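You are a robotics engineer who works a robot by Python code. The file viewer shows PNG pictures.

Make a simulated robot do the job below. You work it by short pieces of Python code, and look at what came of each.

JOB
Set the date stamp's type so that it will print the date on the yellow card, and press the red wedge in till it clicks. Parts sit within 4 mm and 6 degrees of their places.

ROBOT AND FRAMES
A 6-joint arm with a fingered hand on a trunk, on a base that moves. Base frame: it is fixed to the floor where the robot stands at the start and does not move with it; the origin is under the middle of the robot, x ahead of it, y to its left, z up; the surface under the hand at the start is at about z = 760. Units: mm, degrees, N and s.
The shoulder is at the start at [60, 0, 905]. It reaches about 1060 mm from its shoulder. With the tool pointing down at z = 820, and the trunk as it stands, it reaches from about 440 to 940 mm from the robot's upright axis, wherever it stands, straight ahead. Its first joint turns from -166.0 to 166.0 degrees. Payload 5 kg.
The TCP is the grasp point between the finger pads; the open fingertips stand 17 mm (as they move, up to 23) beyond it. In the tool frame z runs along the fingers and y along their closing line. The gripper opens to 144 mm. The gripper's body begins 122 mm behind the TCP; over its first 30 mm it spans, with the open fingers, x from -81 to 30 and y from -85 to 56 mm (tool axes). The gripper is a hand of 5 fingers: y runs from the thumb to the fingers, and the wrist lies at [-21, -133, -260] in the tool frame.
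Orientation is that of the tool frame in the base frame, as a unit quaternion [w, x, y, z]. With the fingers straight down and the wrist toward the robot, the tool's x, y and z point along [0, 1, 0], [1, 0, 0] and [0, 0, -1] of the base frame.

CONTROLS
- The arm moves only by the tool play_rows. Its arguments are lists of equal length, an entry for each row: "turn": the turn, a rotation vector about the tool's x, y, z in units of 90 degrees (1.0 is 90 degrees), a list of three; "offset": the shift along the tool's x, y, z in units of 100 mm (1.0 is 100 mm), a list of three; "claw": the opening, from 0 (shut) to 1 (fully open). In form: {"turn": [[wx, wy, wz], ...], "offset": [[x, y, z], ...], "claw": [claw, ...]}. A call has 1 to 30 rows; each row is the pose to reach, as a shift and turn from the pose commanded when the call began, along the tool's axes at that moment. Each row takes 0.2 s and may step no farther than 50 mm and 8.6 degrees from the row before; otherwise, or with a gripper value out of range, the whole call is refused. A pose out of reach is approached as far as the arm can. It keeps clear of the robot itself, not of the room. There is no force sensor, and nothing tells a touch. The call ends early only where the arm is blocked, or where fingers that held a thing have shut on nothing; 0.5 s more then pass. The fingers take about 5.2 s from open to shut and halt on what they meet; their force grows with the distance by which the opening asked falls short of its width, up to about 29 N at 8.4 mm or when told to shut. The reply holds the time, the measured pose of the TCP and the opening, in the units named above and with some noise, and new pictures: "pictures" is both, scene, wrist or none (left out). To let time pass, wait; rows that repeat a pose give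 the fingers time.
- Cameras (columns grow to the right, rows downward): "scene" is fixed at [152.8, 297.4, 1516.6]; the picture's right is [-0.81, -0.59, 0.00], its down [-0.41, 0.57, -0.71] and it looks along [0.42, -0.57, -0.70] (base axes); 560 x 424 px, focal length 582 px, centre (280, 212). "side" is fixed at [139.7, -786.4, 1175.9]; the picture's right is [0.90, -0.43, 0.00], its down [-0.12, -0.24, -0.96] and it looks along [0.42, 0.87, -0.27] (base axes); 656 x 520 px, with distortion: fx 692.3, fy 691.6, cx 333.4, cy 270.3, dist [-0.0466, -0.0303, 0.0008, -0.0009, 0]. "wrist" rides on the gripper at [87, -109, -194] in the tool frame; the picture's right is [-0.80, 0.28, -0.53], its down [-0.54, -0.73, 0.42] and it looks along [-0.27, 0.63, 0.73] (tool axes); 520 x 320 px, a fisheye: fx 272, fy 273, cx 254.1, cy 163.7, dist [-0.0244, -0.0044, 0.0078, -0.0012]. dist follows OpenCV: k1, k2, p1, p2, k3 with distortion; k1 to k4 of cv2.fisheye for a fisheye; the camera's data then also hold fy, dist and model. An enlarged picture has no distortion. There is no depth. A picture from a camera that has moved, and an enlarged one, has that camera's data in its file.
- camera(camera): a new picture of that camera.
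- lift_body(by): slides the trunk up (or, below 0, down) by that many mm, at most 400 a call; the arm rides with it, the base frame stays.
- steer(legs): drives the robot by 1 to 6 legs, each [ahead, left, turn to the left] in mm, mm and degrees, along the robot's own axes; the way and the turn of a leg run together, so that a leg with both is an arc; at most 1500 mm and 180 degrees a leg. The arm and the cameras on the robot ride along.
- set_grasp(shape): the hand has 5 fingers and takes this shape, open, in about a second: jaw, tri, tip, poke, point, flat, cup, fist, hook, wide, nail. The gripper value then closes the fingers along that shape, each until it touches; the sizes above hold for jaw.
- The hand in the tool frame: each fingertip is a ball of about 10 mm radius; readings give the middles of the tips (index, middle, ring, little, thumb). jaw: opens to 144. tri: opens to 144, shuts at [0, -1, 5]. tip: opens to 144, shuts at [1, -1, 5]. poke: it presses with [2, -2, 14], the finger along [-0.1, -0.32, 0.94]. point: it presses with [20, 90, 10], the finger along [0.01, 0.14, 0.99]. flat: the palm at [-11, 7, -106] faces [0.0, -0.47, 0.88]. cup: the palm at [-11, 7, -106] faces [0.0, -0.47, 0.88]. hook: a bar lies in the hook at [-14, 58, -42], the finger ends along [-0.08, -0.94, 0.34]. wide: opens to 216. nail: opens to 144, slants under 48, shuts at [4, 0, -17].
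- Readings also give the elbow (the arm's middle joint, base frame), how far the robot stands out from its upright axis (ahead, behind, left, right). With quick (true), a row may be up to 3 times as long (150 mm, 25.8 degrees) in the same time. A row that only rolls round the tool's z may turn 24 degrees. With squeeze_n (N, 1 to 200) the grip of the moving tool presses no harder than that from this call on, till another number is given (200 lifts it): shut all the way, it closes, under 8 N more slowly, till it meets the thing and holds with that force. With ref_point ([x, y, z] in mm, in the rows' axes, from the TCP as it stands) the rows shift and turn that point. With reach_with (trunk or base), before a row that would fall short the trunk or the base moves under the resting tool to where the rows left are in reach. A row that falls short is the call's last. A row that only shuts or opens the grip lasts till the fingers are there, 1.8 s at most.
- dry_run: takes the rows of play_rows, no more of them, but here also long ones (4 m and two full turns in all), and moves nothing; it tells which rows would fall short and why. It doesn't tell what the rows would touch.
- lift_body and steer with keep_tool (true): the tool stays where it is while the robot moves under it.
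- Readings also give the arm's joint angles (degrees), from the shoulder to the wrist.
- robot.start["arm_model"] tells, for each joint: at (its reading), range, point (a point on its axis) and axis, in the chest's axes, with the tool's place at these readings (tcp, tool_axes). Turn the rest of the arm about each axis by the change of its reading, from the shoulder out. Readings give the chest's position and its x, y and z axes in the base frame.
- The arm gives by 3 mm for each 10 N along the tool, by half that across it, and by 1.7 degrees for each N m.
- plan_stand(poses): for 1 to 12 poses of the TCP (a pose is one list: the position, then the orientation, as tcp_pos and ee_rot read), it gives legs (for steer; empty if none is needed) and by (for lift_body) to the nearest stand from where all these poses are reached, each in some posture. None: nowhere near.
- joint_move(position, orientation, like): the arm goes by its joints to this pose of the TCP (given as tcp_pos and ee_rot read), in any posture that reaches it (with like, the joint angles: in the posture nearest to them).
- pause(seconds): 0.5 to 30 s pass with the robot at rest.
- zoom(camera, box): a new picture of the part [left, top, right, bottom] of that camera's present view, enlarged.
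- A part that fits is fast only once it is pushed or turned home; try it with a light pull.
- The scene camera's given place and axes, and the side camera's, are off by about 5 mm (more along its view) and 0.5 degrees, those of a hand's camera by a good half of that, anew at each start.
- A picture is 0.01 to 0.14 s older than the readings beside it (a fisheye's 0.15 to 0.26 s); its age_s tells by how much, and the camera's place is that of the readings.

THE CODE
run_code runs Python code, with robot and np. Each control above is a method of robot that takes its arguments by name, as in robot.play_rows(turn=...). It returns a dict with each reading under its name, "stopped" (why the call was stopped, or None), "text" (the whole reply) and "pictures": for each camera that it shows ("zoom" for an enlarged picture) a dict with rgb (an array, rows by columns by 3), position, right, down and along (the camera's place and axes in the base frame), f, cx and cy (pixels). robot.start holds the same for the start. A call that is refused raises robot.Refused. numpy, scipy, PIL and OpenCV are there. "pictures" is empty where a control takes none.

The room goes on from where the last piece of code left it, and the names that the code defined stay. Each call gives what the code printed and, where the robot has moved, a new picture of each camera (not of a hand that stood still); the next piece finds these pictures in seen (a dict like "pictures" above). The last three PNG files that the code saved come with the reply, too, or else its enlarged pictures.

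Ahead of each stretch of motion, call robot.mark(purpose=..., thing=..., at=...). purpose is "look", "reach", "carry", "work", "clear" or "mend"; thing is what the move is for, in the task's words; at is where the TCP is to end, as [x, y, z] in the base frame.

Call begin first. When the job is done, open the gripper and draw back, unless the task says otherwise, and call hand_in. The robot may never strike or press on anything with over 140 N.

Request:
begin()

```text
The code runs in /workdir/runs/start0.
t: 0.0
tcp_pos: [516.4, -153.6, 1009.8]
ee_rot: [0.0, 0.707, 0.707, 0.0]
gripper_width: 143.7
shape: jaw
fingertips: [[9.1, 81.1, 5.5], [-16.0, 82.2, 6.0], [-39.5, 82.9, 0.5], [-60.9, 80.1, -26.2], [0.1, -82.2, 3.7]]
joint angles: [28.5, -13.6, 0.0, 107.3, 3.3, 63.9, -53.0]
elbow: [20.9, 19.1, 1256.3]
trunk travel left (down, up): [-314.0, 276.0]
robot x, y, heading: [4.4, 1.1, 0.1]
stands out: [624.0, 319.0, 319.0, 319.0]
chest position: [-0.2, 0.4, 903.7]
chest axes: [[1.0, 0.0, -0.0004], [0.0, 1.0, -0.0001], [0.0004, 0.0001, 1.0]]
at 0 s; pictures: scene, wrist, side
```

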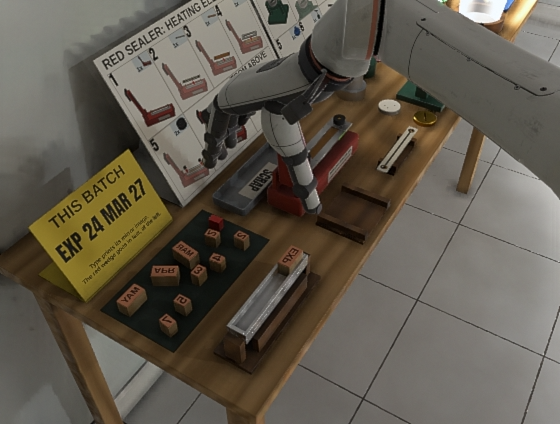

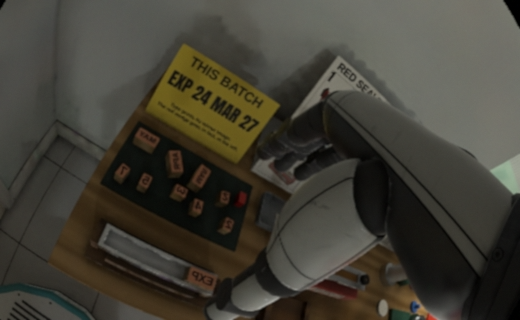

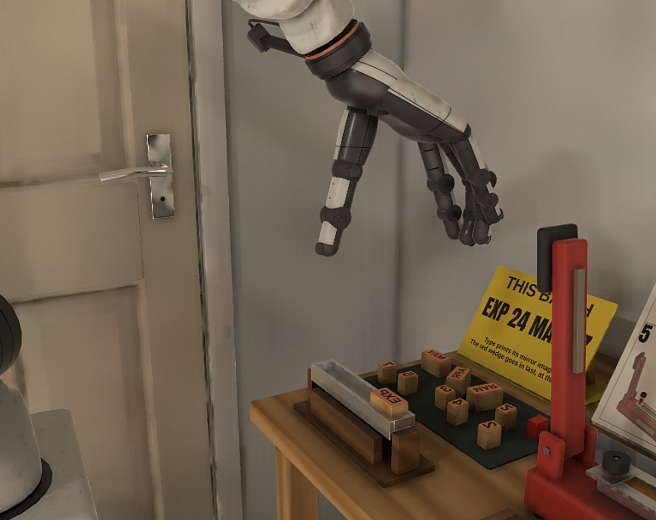

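```python
from PIL import Image
def save(p,name):
    Image.fromarray(np.asarray(p['rgb']).astype('uint8')).save(name)
z1=robot.zoom(camera='scene',box=[90,190,290,360])['pictures']['zoom']; save(z1,'a.png')
z2=robot.zoom(camera='scene',box=[190,230,340,380])['pictures']['zoom']; save(z2,'b.png')
z3=robot.zoom(camera='scene',box=[20,140,190,310])['pictures']['zoom']; save(z3,'c.png')
for z in (z1,z2,z3): print({k:(v if k!='rgb' else v.shape) for k,v in z.items()})
print(robot.start.keys()); print(robot.start['arm_model'])
```

```text
{'position': array([ 152.8,  297.4, 1516.6]), 'right': array([-0.808 , -0.5891,  0.    ]), 'down': array([-0.4143,  0.5683, -0.7109]), 'along': array([ 0.4188, -0.5744, -0.7033]), 'f': 1452.7, 'cx': 504.5, 'cy': 54.9, 'age_s': 0.036, 'rgb': (424, 560, 3)}
{'position': array([ 152.8,  297.4, 1516.6]), 'right': array([-0.808 , -0.5891,  0.    ]), 'down': array([-0.4143,  0.5683, -0.7109]), 'along': array([ 0.4188, -0.5744, -0.7033]), 'f': 1646.4, 'cx': 322.4, 'cy': -50.9, 'age_s': 0.036, 'rgb': (424, 560, 3)}
{'position': array([ 152.8,  297.4, 1516.6]), 'right': array([-0.808 , -0.5891,  0.    ]), 'down': array([-0.4143,  0.5683, -0.7109]), 'along': array([ 0.4188, -0.5744, -0.7033]), 'f': 1452.7, 'cx': 698.4, 'cy': 179.6, 'age_s': 0.036, 'rgb': (424, 560, 3)}
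dict_keys(['stopped', 'text', 't', 'tcp_pos', 'ee_rot', 'gripper_width', 'shape', 'fingertips', 'joint angles', 'elbow', 'trunk travel left (down, up)', 'robot x, y, heading', 'stands out', 'chest position', 'chest axes', 'pictures', 'arm_model'])
{'at': [28.46, -13.6, 0.0, 107.31, 3.28, 63.92, -53.04], 'range': [[-164.0, 164.0], [-84.0, 118.0], [0.0, 0.0], [2.0, 147.0], [-164.0, 164.0], [-164.0, 164.0], [-172.0, 172.0]], 'point': [[59.7, 0.0, -171.4], [59.6, -0.1, 0.3], [37.7, 11.8, 103.4], [19.9, 21.4, 353.3], [137.3, -42.2, 383.9], [382.0, -174.9, 365.8], [424.2, -174.9, 310.0]], 'axis': [[0.0004, 0.0001, -1.0], [0.4766, 0.8791, 0.0002], [0.0, 0.0, 0.0], [0.4766, 0.8791, 0.0002], [0.8773, -0.4756, -0.0645], [0.8536, 0.5206, 0.0173], [0.6021, 0.0, -0.7984]], 'slides': [False, False, False, False, False, False, False], 'tcp': [515.4, -153.6, 105.7], 'tool_axes': [[0.0, 1.0, 0.0], [1.0, 0.0, 0.0004], [0.0004, 0.0, -1.0]]}
at 0 s; pictures: a.png, b.png, c.png
```

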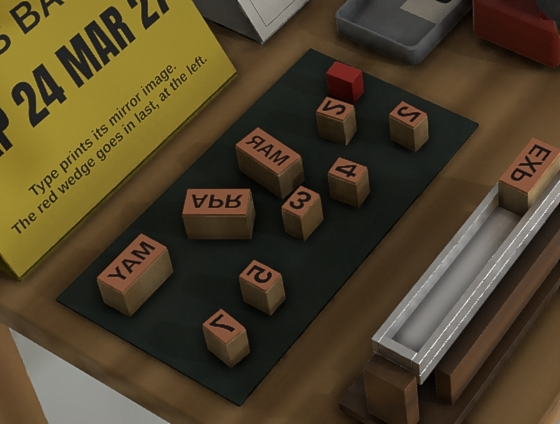

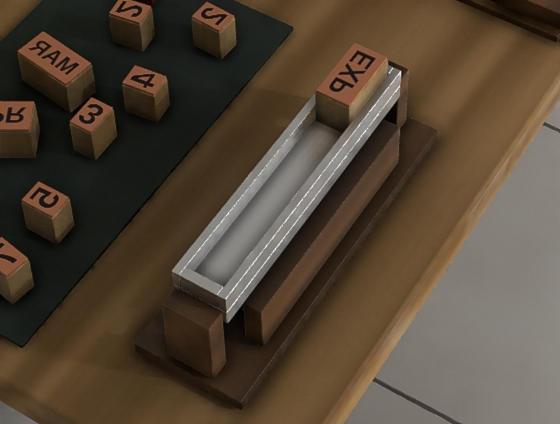

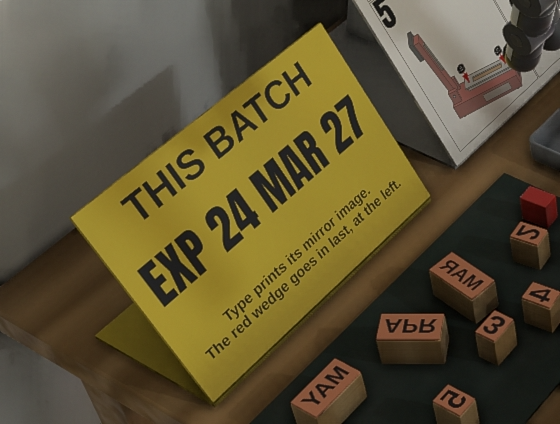

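```python
Z={}
def zoom(cam,box,name,up=2):
    z=robot.zoom(camera=cam,box=box)['pictures']['zoom']
    im=Image.fromarray(np.asarray(z['rgb']).astype('uint8'))
    if up!=1:
        im=im.resize((im.width*up,im.height*up),Image.BICUBIC)
    z=dict(z); z['rgb']=np.array(im); z['f']=z['f']*up; z['cx']=z['cx']*up; z['cy']=z['cy']*up
    im.save(name+'.png'); Z[name]=z
    print(name,{k:(v if k!='rgb' else v.shape) for k,v in z.items()})
    return z
zoom('side',[285,350,445,490],'s1')
zoom('side',[365,335,565,475],'s2')
zoom('wrist',[80,110,270,300],'w1')
```

```text
s1 {'position': array([ 139.7, -786.4, 1175.9]), 'right': array([ 0.9014, -0.433 ,  0.    ]), 'down': array([-0.117 , -0.2436, -0.9628]), 'along': array([ 0.4169,  0.8678, -0.2703]), 'f': 5101.0, 'cx': 420.8, 'cy': -588.6, 'age_s': 0.046, 'rgb': (1042, 1312, 3)}
s2 {'position': array([ 139.7, -786.4, 1175.9]), 'right': array([ 0.9014, -0.433 ,  0.    ]), 'down': array([-0.117 , -0.2436, -0.9628]), 'along': array([ 0.4169,  0.8678, -0.2703]), 'f': 4481.2, 'cx': -204.8, 'cy': -359.4, 'age_s': 0.046, 'rgb': (1042, 1312, 3)}
w1 {'position': array([ 408.7,  -66.3, 1203. ]), 'right': array([ 0.2851, -0.7957,  0.5343]), 'down': array([-0.7253, -0.5435, -0.4225]), 'along': array([ 0.6266, -0.2671, -0.7322]), 'f': 1132.0, 'cx': 966.8, 'cy': 276.2, 'age_s': 0.218, 'rgb': (1040, 1040, 3)}
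at 0 s; pictures: s1.png, s2.png, w1.png
```

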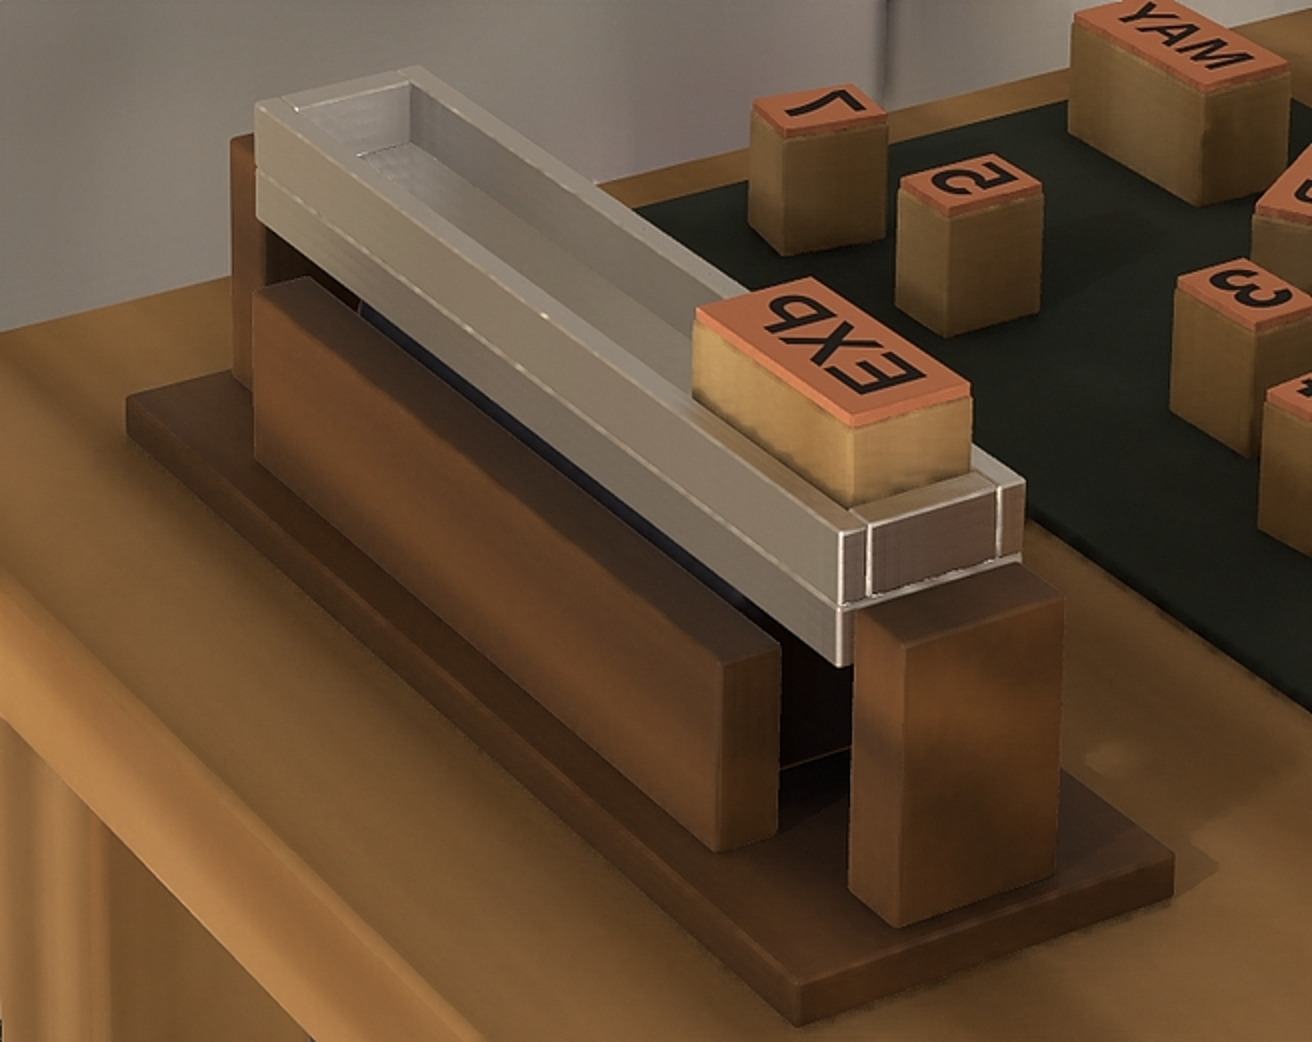

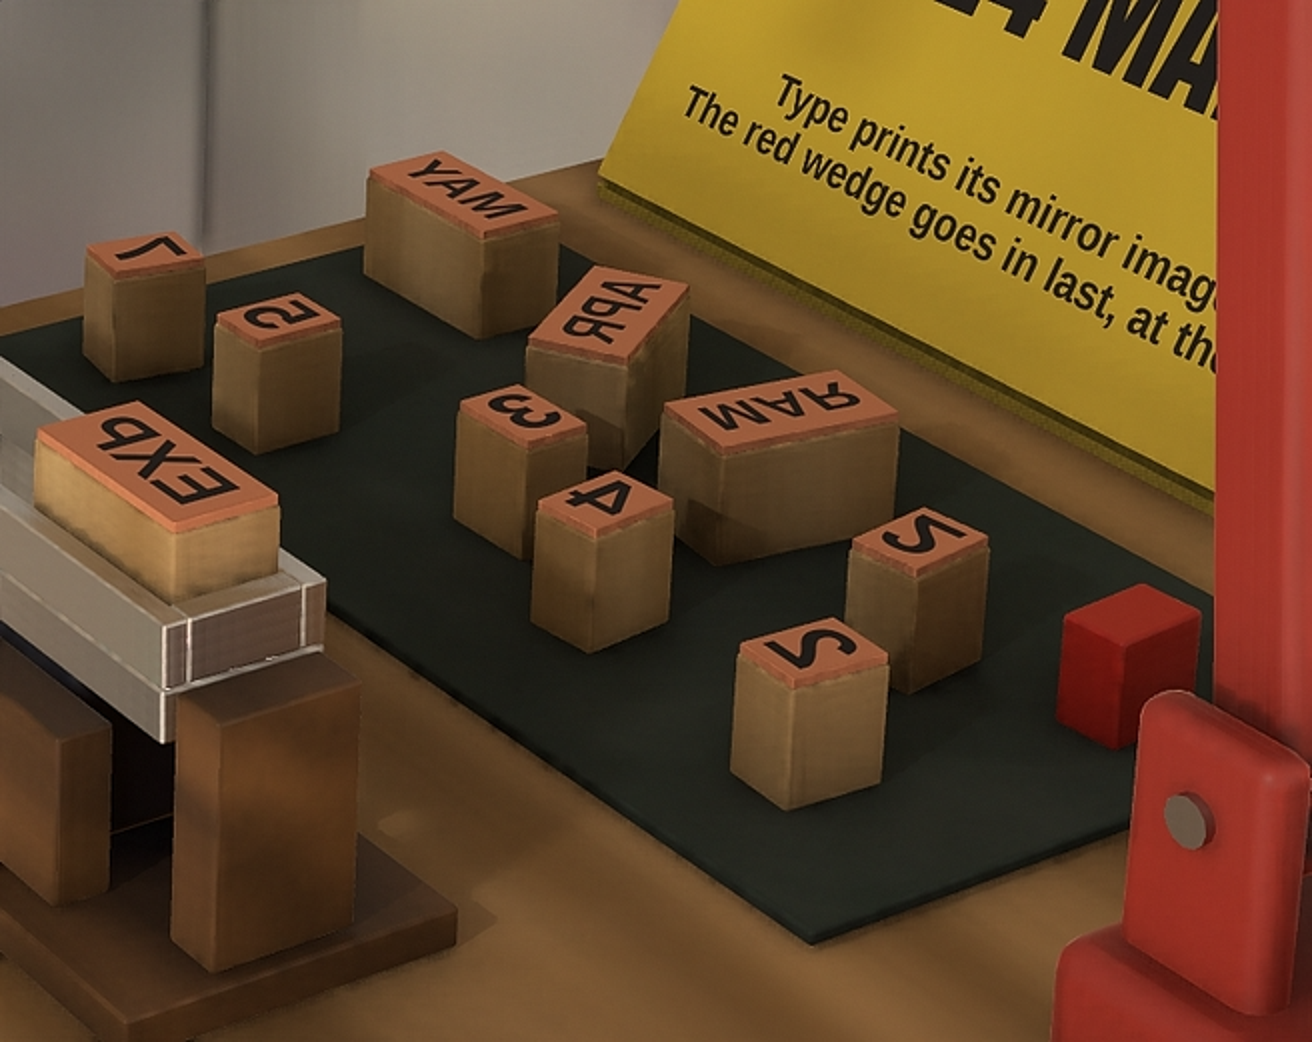

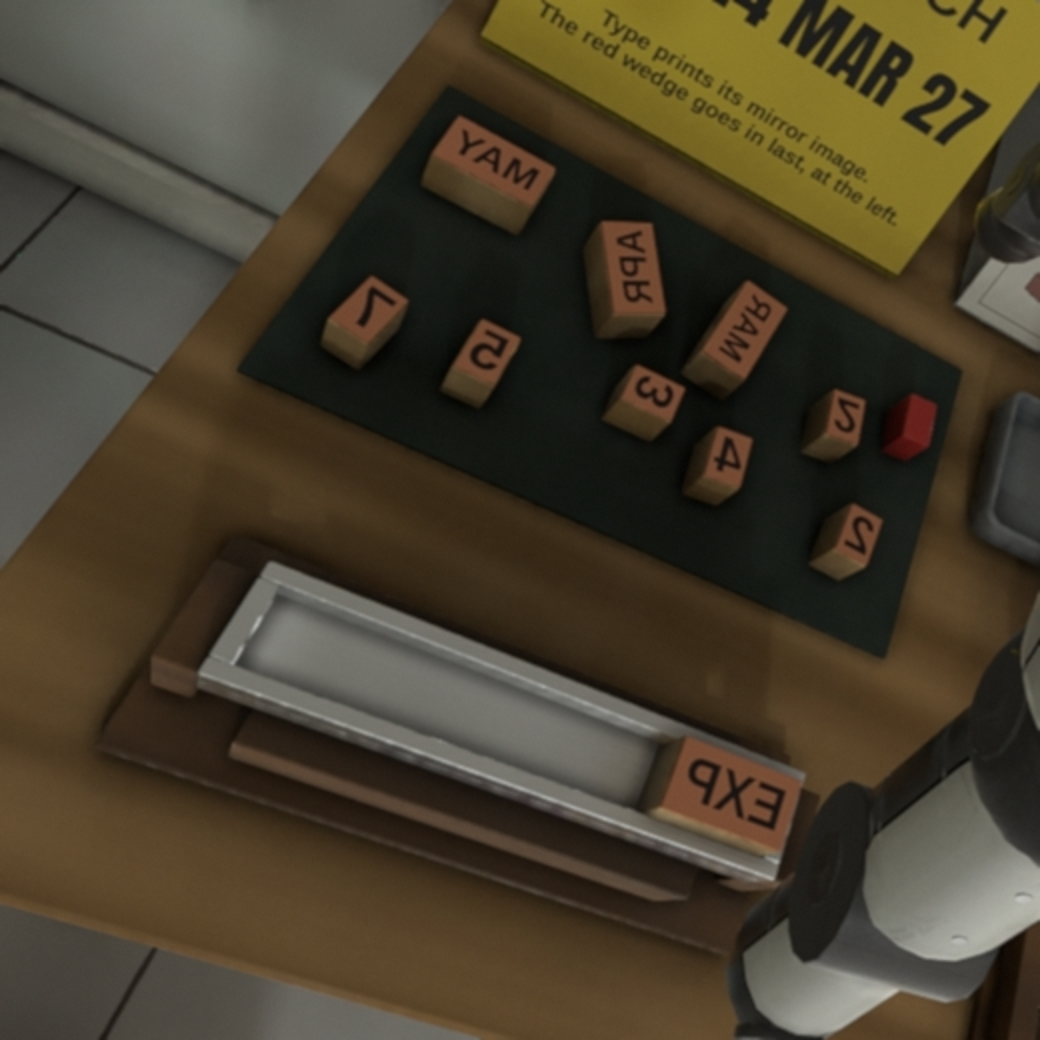

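```python
import cv2
from scipy.spatial.transform import Rotation as Rot
from scipy.optimize import least_squares
def ray(z,u,v):
    d=z['along']+z['right']*(u-z['cx'])/z['f']+z['down']*(v-z['cy'])/z['f']
    return np.array(z['position'],float),d/np.linalg.norm(d)
def proj(z,P):
    P=np.atleast_2d(np.array(P,float))-z['position']
    w=P@z['along']
    return np.stack([z['cx']+z['f']*(P@z['right'])/w, z['cy']+z['f']*(P@z['down'])/w],1)
def tri(obs):
    A=np.zeros((3,3));b=np.zeros(3);rs=[]
    for z,u,v in obs:
        o,d=ray(z,u,v);M=np.eye(3)-np.outer(d,d);A+=M;b+=M@o;rs.append((o,M))
    P=np.linalg.solve(A,b)
    return P,[round(float(np.linalg.norm(M@(P-o))),1) for o,M in rs]
def onz(z,u,v,h):
    o,d=ray(z,u,v);return o+d*(h-o[2])/d[2]
np.set_printoptions(precision=2,suppress=True,linewidth=150)
Z['a']=z1;Z['b']=z2
print('holder near-left',tri([(z2,226,303),(Z['s1'],256,103),(Z['w1'],199,673)]))
print('holder far-left',tri([(z2,173,273),(Z['s1'],417,66),(Z['w1'],270,562)]))
print('holder near-right',tri([(z2,401,71),(Z['s1'],841,533),(Z['w1'],775,878)]))
print('EXP near-left',tri([(z2,349,105),(Z['s1'],696,306),(Z['w1'],660,810)]))
print('EXP far-left',tri([(z2,317,90),(Z['s1'],811,278),(Z['w1'],688,736)]))
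print('EXP far-right',tri([(z2,356,43),(Z['s1'],969,383),(Z['w1'],803,781)]))
print('EXP near-right',tri([(z2,388,58),(Z['s1'],853,413),(Z['w1'],782,855)]))
print('mat near-right',tri([(z1,478,123),(Z['s2'],813,941),(Z['w1'],885,658)]))
print('wedge top',tri([(z1,344,74),(Z['s2'],1131,613),(Z['w1'],919,413)]))
zoom('scene',[190,205,260,275],'c1',2)
zoom('scene',[160,230,230,300],'c2',2)
zoom('scene',[140,280,210,350],'c3',2)
```

```text
holder near-left (array([462.69, -41.82, 823.06]), [4.1, 3.4, 0.9])
holder far-left (array([494.81, -39.48, 823.35]), [4.0, 3.1, 1.4])
holder near-right (array([ 477.29, -218.6 ,  823.09]), [3.5, 2.2, 1.3])
EXP near-left (array([ 478.84, -170.93,  837.64]), [2.8, 2.7, 0.3])
EXP far-left (array([ 499.9 , -169.55,  837.3 ]), [3.5, 2.4, 1.2])
EXP far-right (array([ 503.02, -210.47,  837.28]), [3.9, 2.4, 1.6])
EXP near-right (array([ 481.87, -212.14,  837.57]), [3.8, 3.0, 0.9])
mat near-right (array([ 583.03, -257.15,  758.42]), [3.5, 2.1, 1.5])
wedge top (array([ 679.63, -222.99,  781.04]), [6.6, 2.5, 4.3])
c1 {'position': array([ 152.8,  297.4, 1516.6]), 'right': array([-0.81, -0.59,  0.  ]), 'down': array([-0.41,  0.57, -0.71]), 'along': array([ 0.42, -0.57, -0.7 ]), 'f': 7056.2, 'cx': 1226.2, 'cy': 84.8, 'age_s': 0.036, 'rgb': (848, 1120, 3)}
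c2 {'position': array([ 152.8,  297.4, 1516.6]), 'right': array([-0.81, -0.59,  0.  ]), 'down': array([-0.41,  0.57, -0.71]), 'along': array([ 0.42, -0.57, -0.7 ]), 'f': 7056.2, 'cx': 1589.8, 'cy': -218.0, 'age_s': 0.036, 'rgb': (848, 1120, 3)}
c3 {'position': array([ 152.8,  297.4, 1516.6]), 'right': array([-0.81, -0.59,  0.  ]), 'down': array([-0.41,  0.57, -0.71]), 'along': array([ 0.42, -0.57, -0.7 ]), 'f': 7056.2, 'cx': 1832.0, 'cy': -823.8, 'age_s': 0.036, 'rgb': (848, 1120, 3)}
at 0 s; pictures: c1.png, c2.png, c3.png
```

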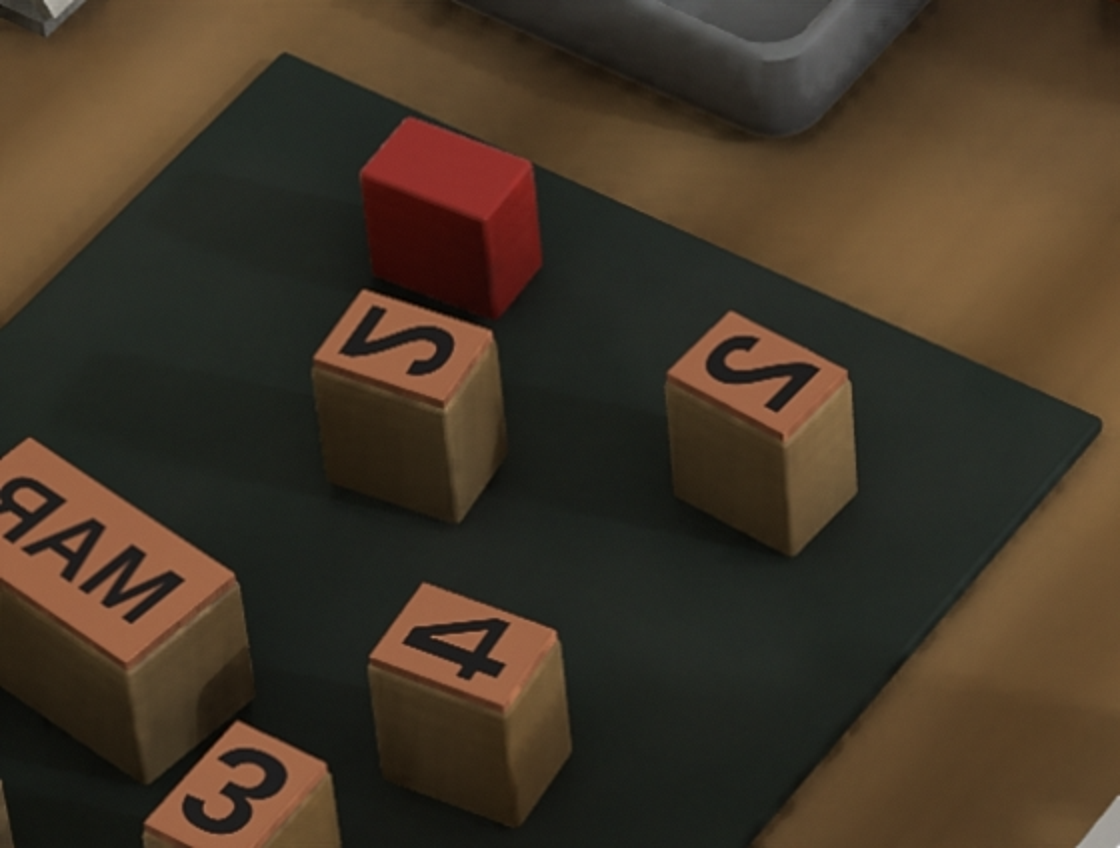

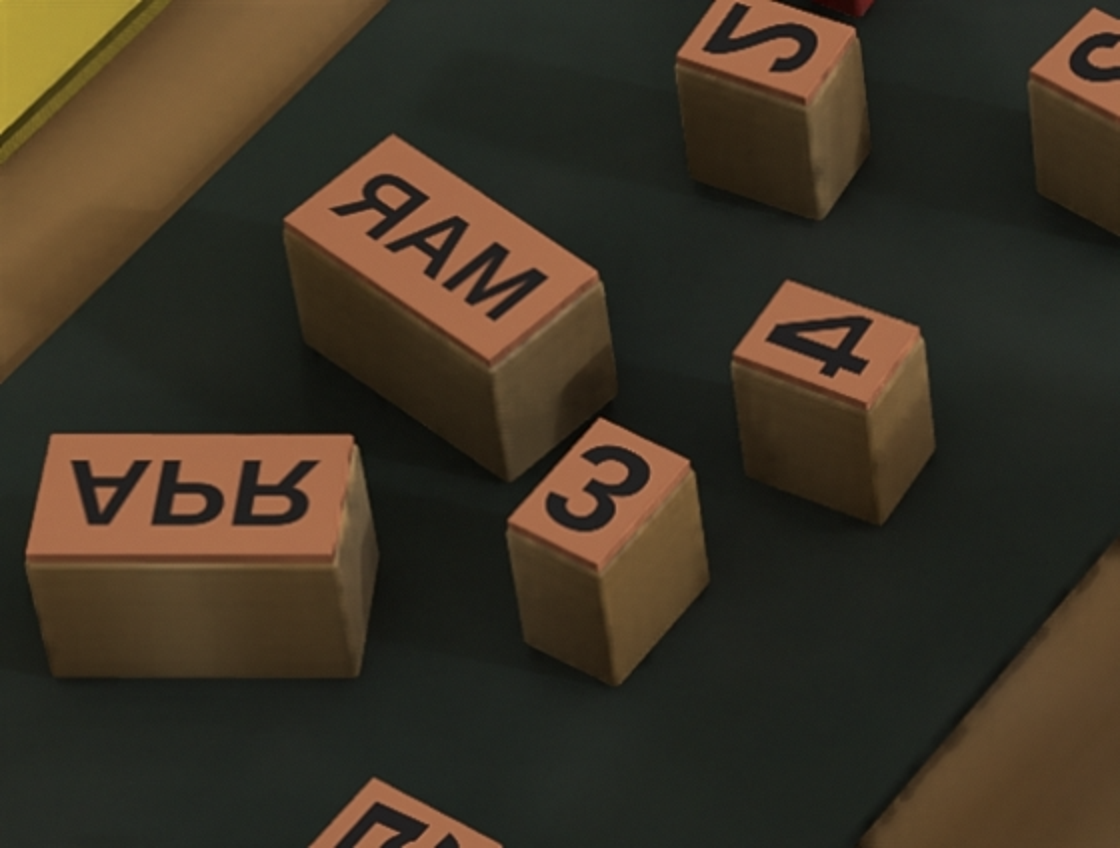

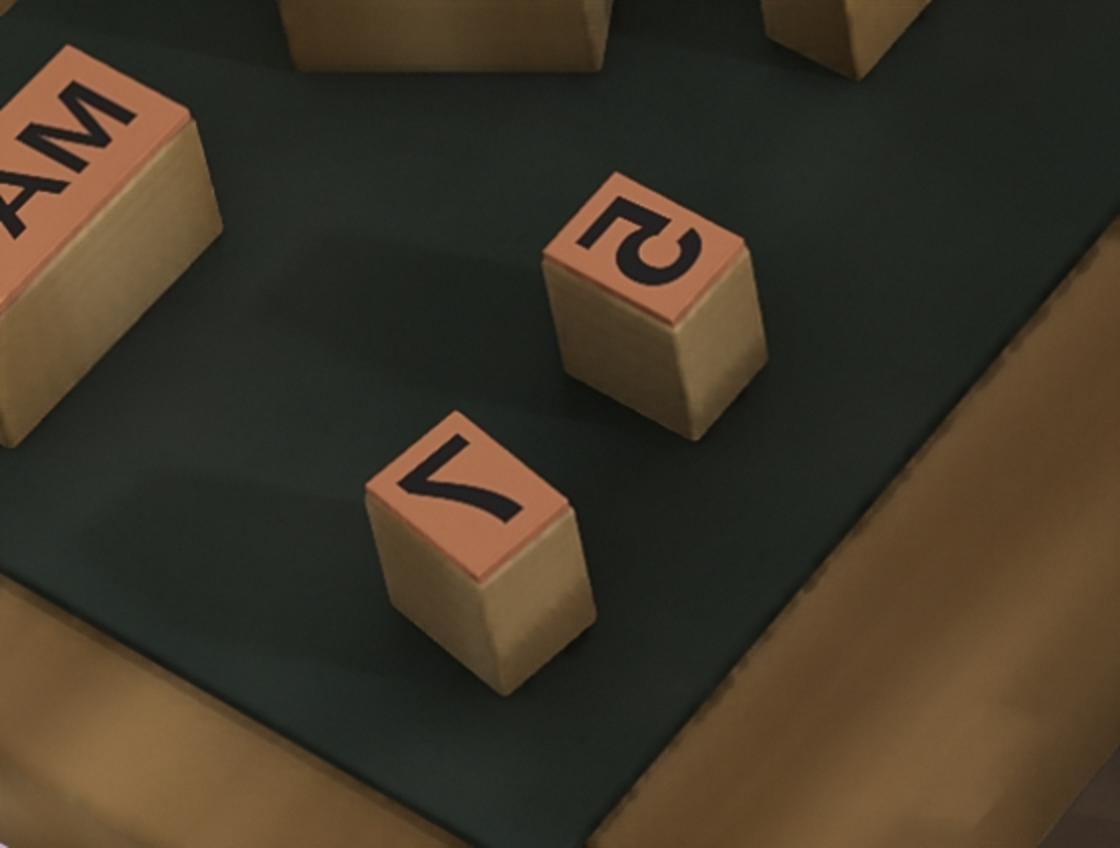

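```python
zoom('side',[462,378,562,462],'s3')
zoom('side',[370,345,480,432],'s4')
zoom('scene',[250,235,320,305],'c4',2)
```

```text
s3 {'position': array([ 139.7, -786.4, 1175.9]), 'right': array([ 0.9 , -0.43,  0.  ]), 'down': array([-0.12, -0.24, -0.96]), 'along': array([ 0.42,  0.87, -0.27]), 'f': 8423.0, 'cx': -1535.0, 'cy': -1315.0, 'age_s': 0.046, 'rgb': (1042, 1312, 3)}
s4 {'position': array([ 139.7, -786.4, 1175.9]), 'right': array([ 0.9 , -0.43,  0.  ]), 'down': array([-0.12, -0.24, -0.96]), 'along': array([ 0.42,  0.87, -0.27]), 'f': 8194.6, 'cx': -433.6, 'cy': -884.6, 'age_s': 0.046, 'rgb': (1042, 1312, 3)}
c4 {'position': array([ 152.8,  297.4, 1516.6]), 'right': array([-0.81, -0.59,  0.  ]), 'down': array([-0.41,  0.57, -0.71]), 'along': array([ 0.42, -0.57, -0.7 ]), 'f': 7056.2, 'cx': 499.4, 'cy': -278.6, 'age_s': 0.036, 'rgb': (848, 1120, 3)}
at 0 s; pictures: s3.png, s4.png, c4.png
```

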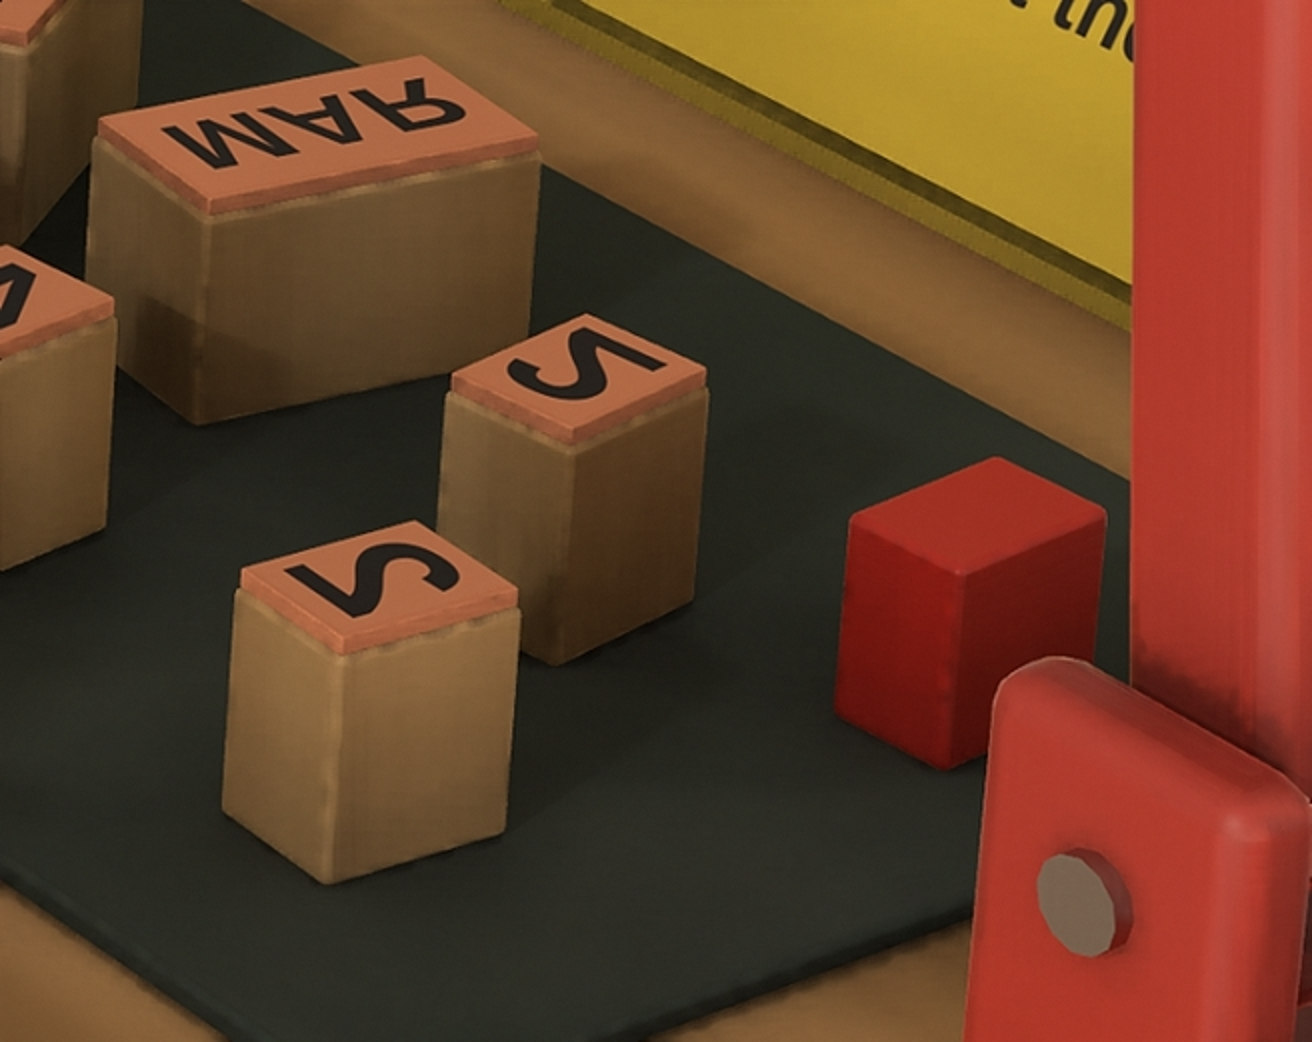

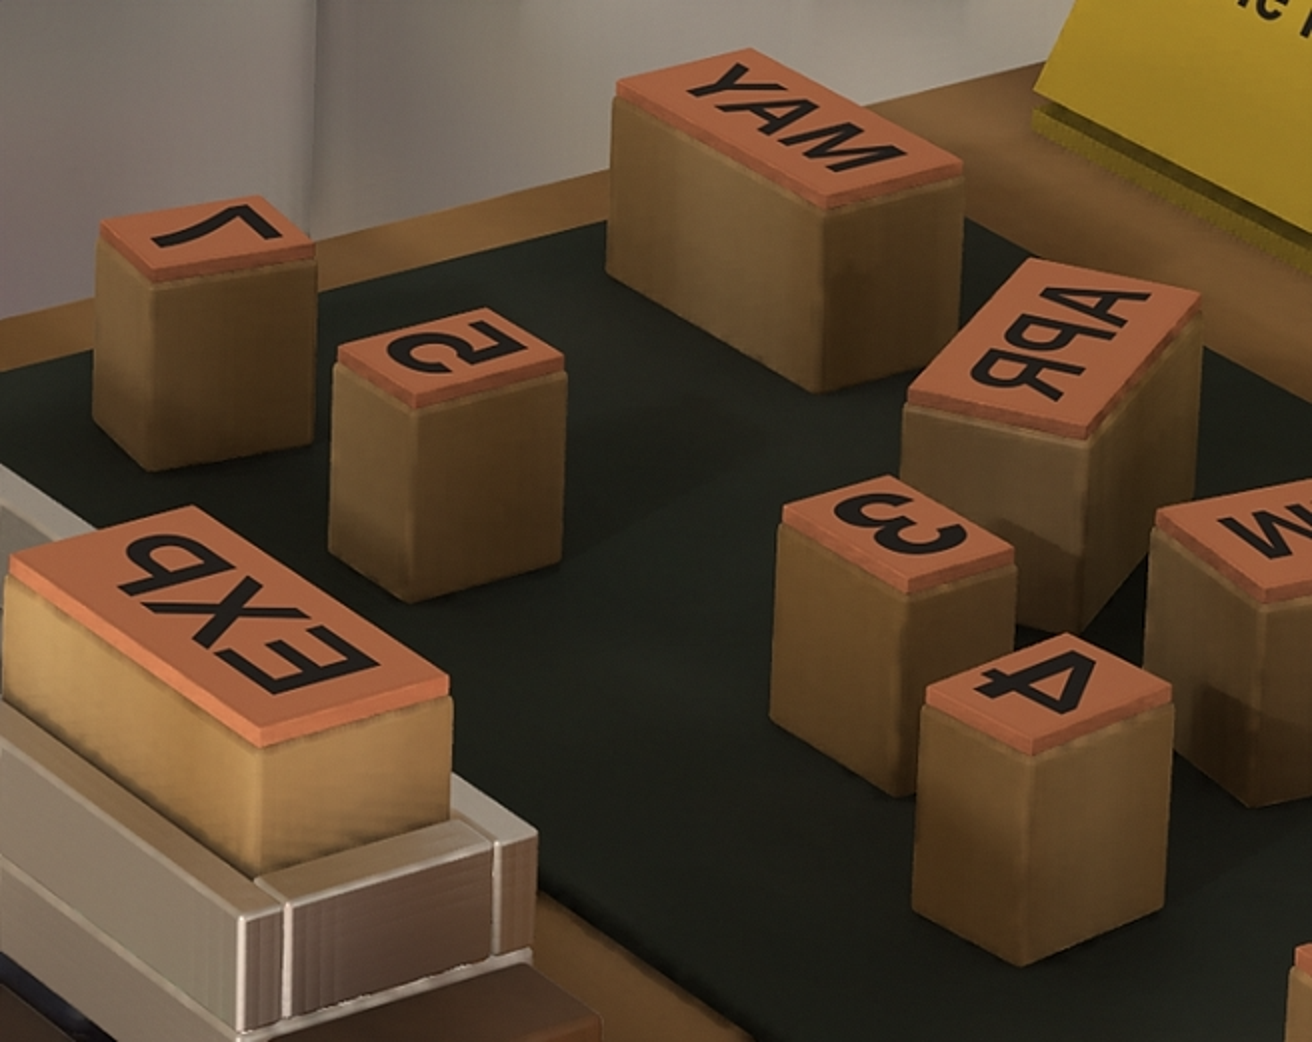

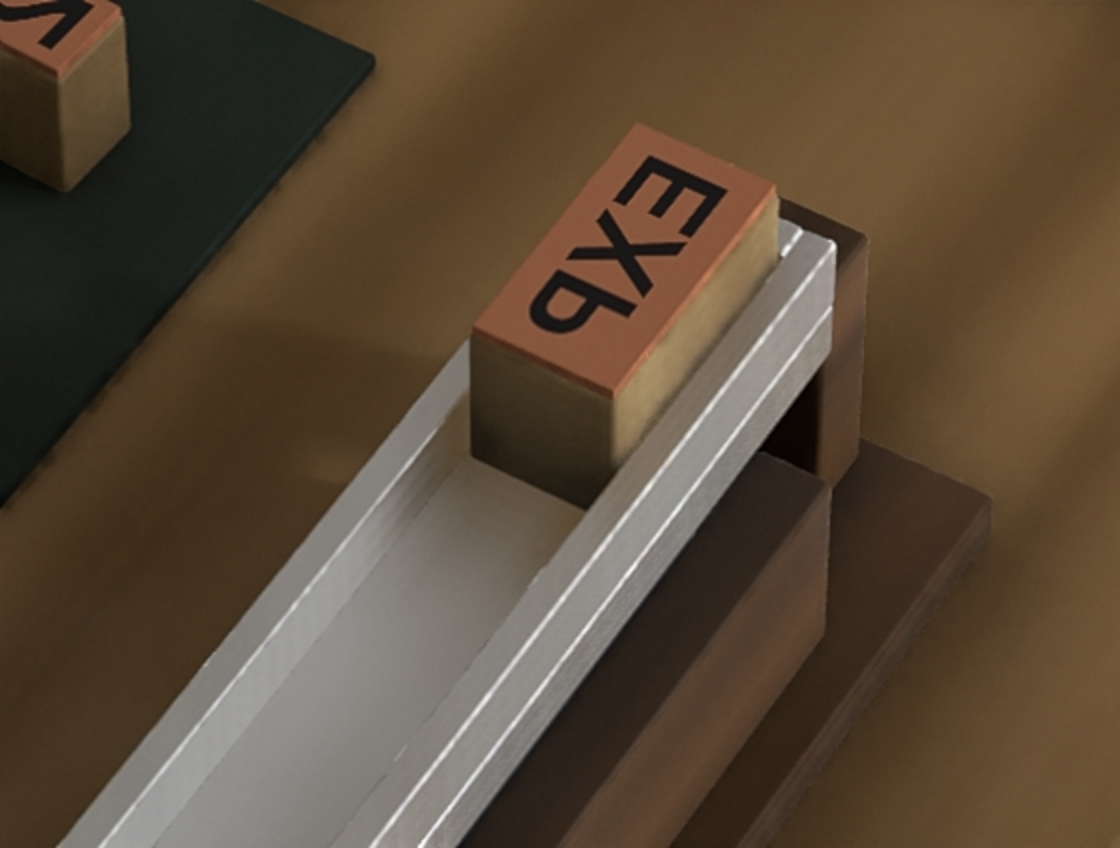

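```python
zoom('scene',[210,295,280,375],'c5',2)
zoom('side',[300,90,520,270],'s5')
zoom('scene',[180,60,360,230],'c6',2)
```

```text
c5 {'position': array([ 152.8,  297.4, 1516.6]), 'right': array([-0.81, -0.59,  0.  ]), 'down': array([-0.41,  0.57, -0.71]), 'along': array([ 0.42, -0.57, -0.7 ]), 'f': 6174.2, 'cx': 931.0, 'cy': -879.8, 'age_s': 0.036, 'rgb': (848, 1120, 3)}
s5 {'position': array([ 139.7, -786.4, 1175.9]), 'right': array([ 0.9 , -0.43,  0.  ]), 'down': array([-0.12, -0.24, -0.96]), 'along': array([ 0.42,  0.87, -0.27]), 'f': 3967.6, 'cx': 212.4, 'cy': 1043.2, 'age_s': 0.046, 'rgb': (1042, 1312, 3)}
c6 {'position': array([ 152.8,  297.4, 1516.6]), 'right': array([-0.81, -0.59,  0.  ]), 'down': array([-0.41,  0.57, -0.71]), 'along': array([ 0.42, -0.57, -0.7 ]), 'f': 2905.4, 'cx': 609.8, 'cy': 758.2, 'age_s': 0.036, 'rgb': (848, 1120, 3)}
at 0 s; pictures: c5.png, s5.png, c6.png
```

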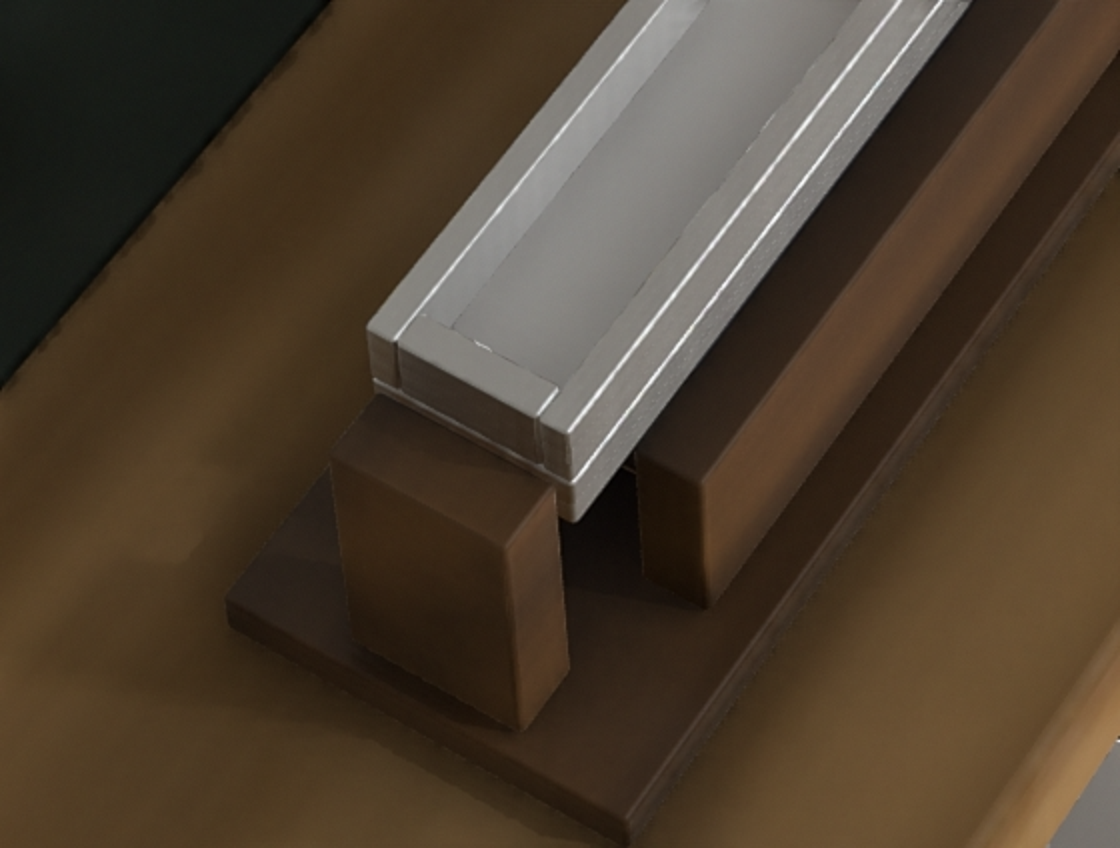

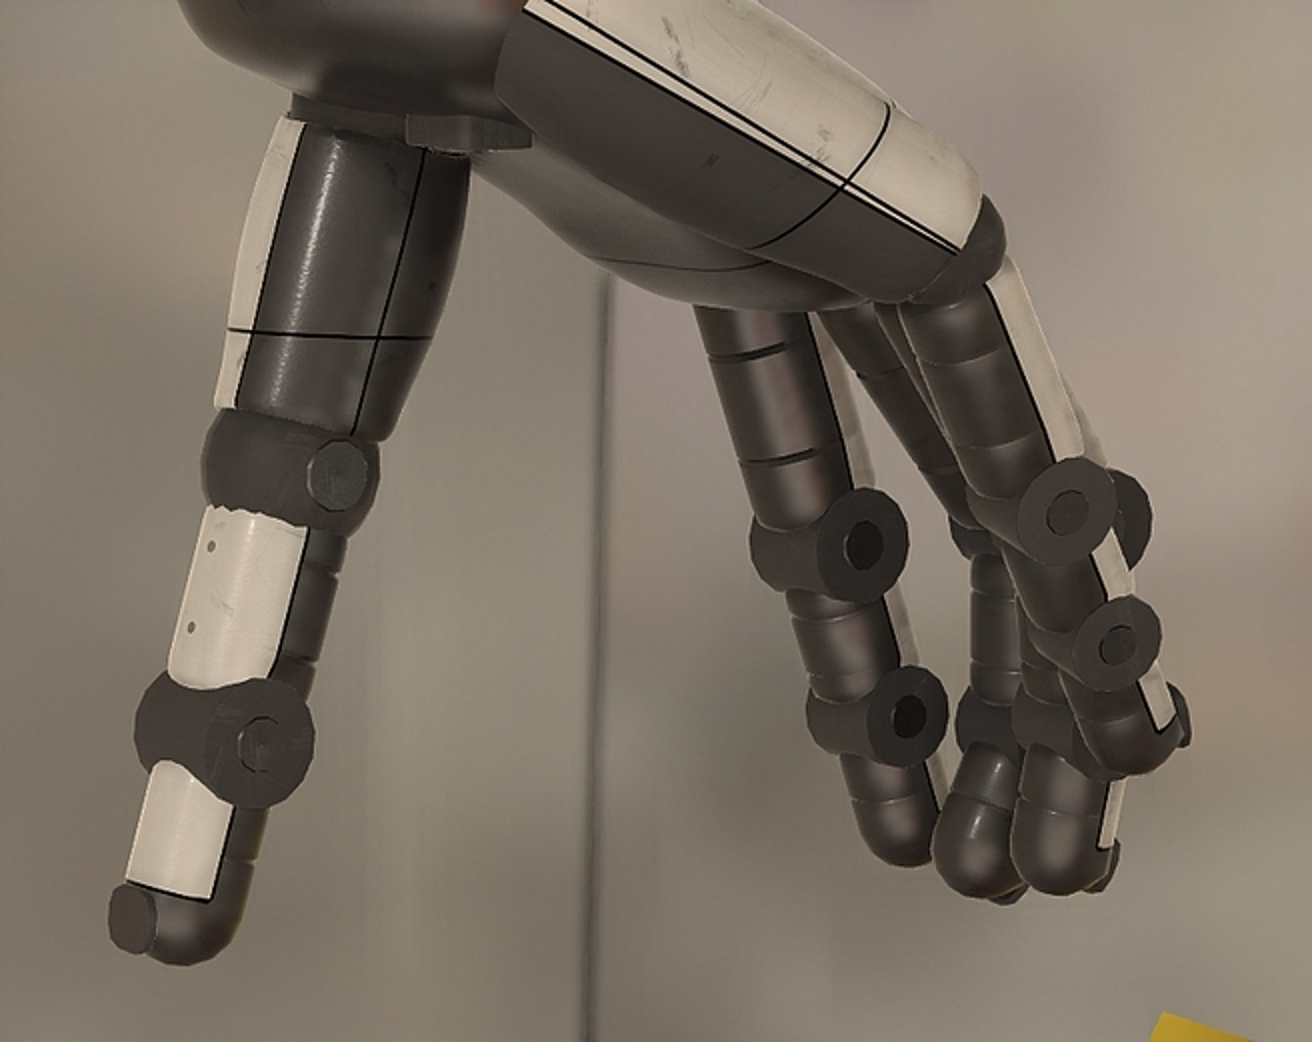

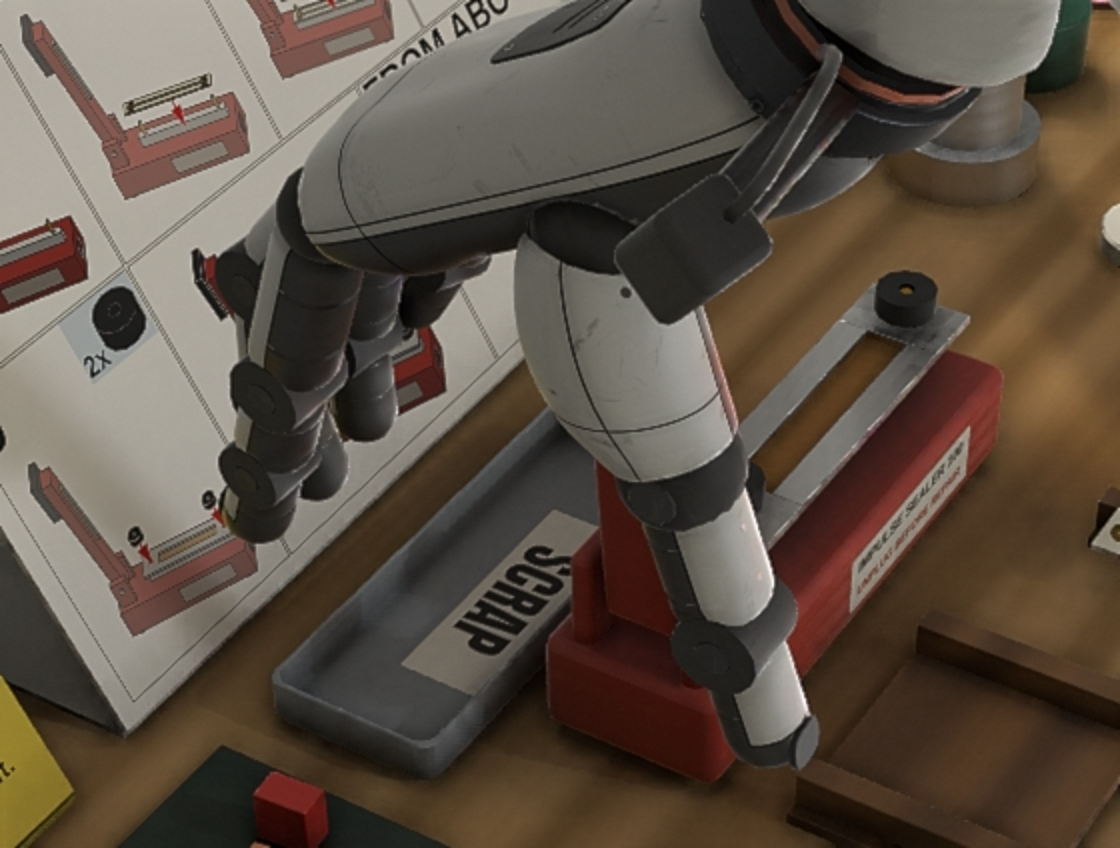

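```python
OBS=[]  # (point, zoomname, u, v, sigma px)
def add(pn,zn,d,s=2.0):
    for k,(u,v) in d.items(): OBS.append((pn+'_'+k,zn,u,v,s))
add('2a','c1',dict(FL=(667,374),FR=(731,311),NR=(847,371),NL=(783,434))); add('2a','s3',dict(NL=(242,567),FL=(415,520),FR=(517,588),NR=(342,638)))
add('2b','c1',dict(FL=(314,358),FR=(365,290),NR=(493,330),NL=(444,400))); add('2b','s3',dict(NL=(452,376),FL=(587,314),FR=(706,369),NR=(573,431)))
add('4','c1',dict(FL=(370,658),FR=(425,583),NR=(556,630),NL=(503,706))); add('4','s4',dict(NL=(926,688),FL=(1067,633),FR=(1171,686),NR=(1031,741)))
add('MAR','c2',dict(FL=(285,219),FR=(393,135),NR=(598,271),NL=(492,361))); add('MAR','s3',dict(NL=(99,119),FL=(420,56),FR=(539,133),NR=(212,199)))
add('7','c3',dict(FL=(366,486),FR=(456,410),NR=(569,502),NL=(479,579))); add('7','s4',dict(NL=(101,221),FL=(257,195),FR=(315,242),NR=(155,269)))
add('5','c3',dict(FL=(543,251),FR=(616,172),NR=(745,240),NL=(673,319))); add('5','s4',dict(NL=(338,346),FL=(487,308),FR=(564,354),NR=(414,394)))
add('3','c2',dict(FL=(508,522),FR=(601,418),NR=(691,461),NL=(598,566))); add('3','s4',dict(NL=(784,505),FL=(890,475),FR=(1014,547),NR=(908,580)))
add('EXP','c4',dict(FL=(474,326),FR=(638,124),NR=(776,186),NL=(612,391))); add('EXP','s4',dict(NL=(10,555),FL=(193,505),FR=(448,676),NR=(260,729)))
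add('MAY','c3',dict(FR=(68,45),NR=(190,110))); add('MAY','s4',dict(FR=(962,160),NR=(829,193)))
add('APR','c2',dict(FR=(51,435),NR=(353,435),NL=(333,556),FL=(27,555))); add('APR','s4',dict(FL=(1029,258),FR=(1200,292),NR=(1086,425),NL=(908,389)))
add('W','c1',dict(FL=(360,173),FR=(408,116),NR=(534,162),NL=(487,222)),3); add('W','s3',dict(NL=(849,515),FL=(998,455),FR=(1107,510),NR=(958,573)),3)
add('H','c5',dict(FL=(367,328),NL=(569,432)),3); add('H','c4',dict(NR=(835,243)),3); add('H','s1',dict(NL=(256,103),FL=(417,66),NR=(841,533),FR=(1025,481)),3)
add('B','c5',dict(NL=(628,822)),3); add('B','c4',dict(NR=(991,498)),3); add('B','s1',dict(NL=(127,397),NR=(797,985)),3)
add('M','c1',dict(NR=(1101,422)),4); add('M','s2',dict(NR=(813,941)),3)
add('H','w1',dict(NL=(199,673),FL=(270,562),NR=(775,878),FR=(806,775)),2.5)
add('EXP','w1',dict(FL=(688,736),NL=(660,810)),2.5)
add('MAY','w1',dict(FR=(556,169),NR=(530,209)),2); add('MAR','w1',dict(FL=(748,281),FR=(788,296)),2);add('7','w1',dict(FL=(372,276),FR=(409,301)),2);add('2a','w1',dict(FL=(849,502),FR=(883,517)),2);add('M','w1',dict(NR=(885,658)),2)
def quatR(q): return Rot.from_quat([q[1],q[2],q[3],q[0]]).as_matrix()
def tipsW(r): return np.array(r['tcp_pos'])+np.array(r['fingertips'])@quatR(r['ee_rot']).T
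T0=tipsW(robot.start); print(T0)
print(proj(Z['s5'],T0)); print(proj(Z['c6'],T0))
zoom('side',[305,200,385,265],'s6')
zoom('side',[425,190,510,255],'s7')
zoom('scene',[195,135,335,220],'c7')
```

```text
[[ 597.5 -144.5 1004.3]
 [ 598.6 -169.6 1003.8]
 [ 599.3 -193.1 1009.3]
 [ 596.5 -214.5 1036. ]
 [ 434.2 -153.5 1006.1]]
[[ 885.35  819.85]
 [ 964.65  846.92]
 [1043.32  843.11]
 [1111.15  725.24]
 [ 164.96  904.22]]
[[250.44 499.82]
 [306.66 453.48]
 [357.04 395.35]
 [407.49 285.45]
 [760.83 719.05]]
s6 {'position': array([ 139.7, -786.4, 1175.9]), 'right': array([ 0.9 , -0.43,  0.  ]), 'down': array([-0.12, -0.24, -0.96]), 'along': array([ 0.42,  0.87, -0.27]), 'f': 11067.0, 'cx': 469.4, 'cy': 1126.0, 'age_s': 0.046, 'rgb': (1042, 1312, 3)}
s7 {'position': array([ 139.7, -786.4, 1175.9]), 'right': array([ 0.9 , -0.43,  0.  ]), 'down': array([-0.12, -0.24, -0.96]), 'along': array([ 0.42,  0.87, -0.27]), 'f': 10585.2, 'cx': -1402.0, 'cy': 1256.0, 'age_s': 0.046, 'rgb': (1042, 1312, 3)}
c7 {'position': array([ 152.8,  297.4, 1516.6]), 'right': array([-0.81, -0.59,  0.  ]), 'down': array([-0.41,  0.57, -0.71]), 'along': array([ 0.42, -0.57, -0.7 ]), 'f': 4659.8, 'cx': 680.0, 'cy': 700.0, 'age_s': 0.036, 'rgb': (848, 1120, 3)}
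at 0 s; pictures: s6.png, s7.png, c7.png
```

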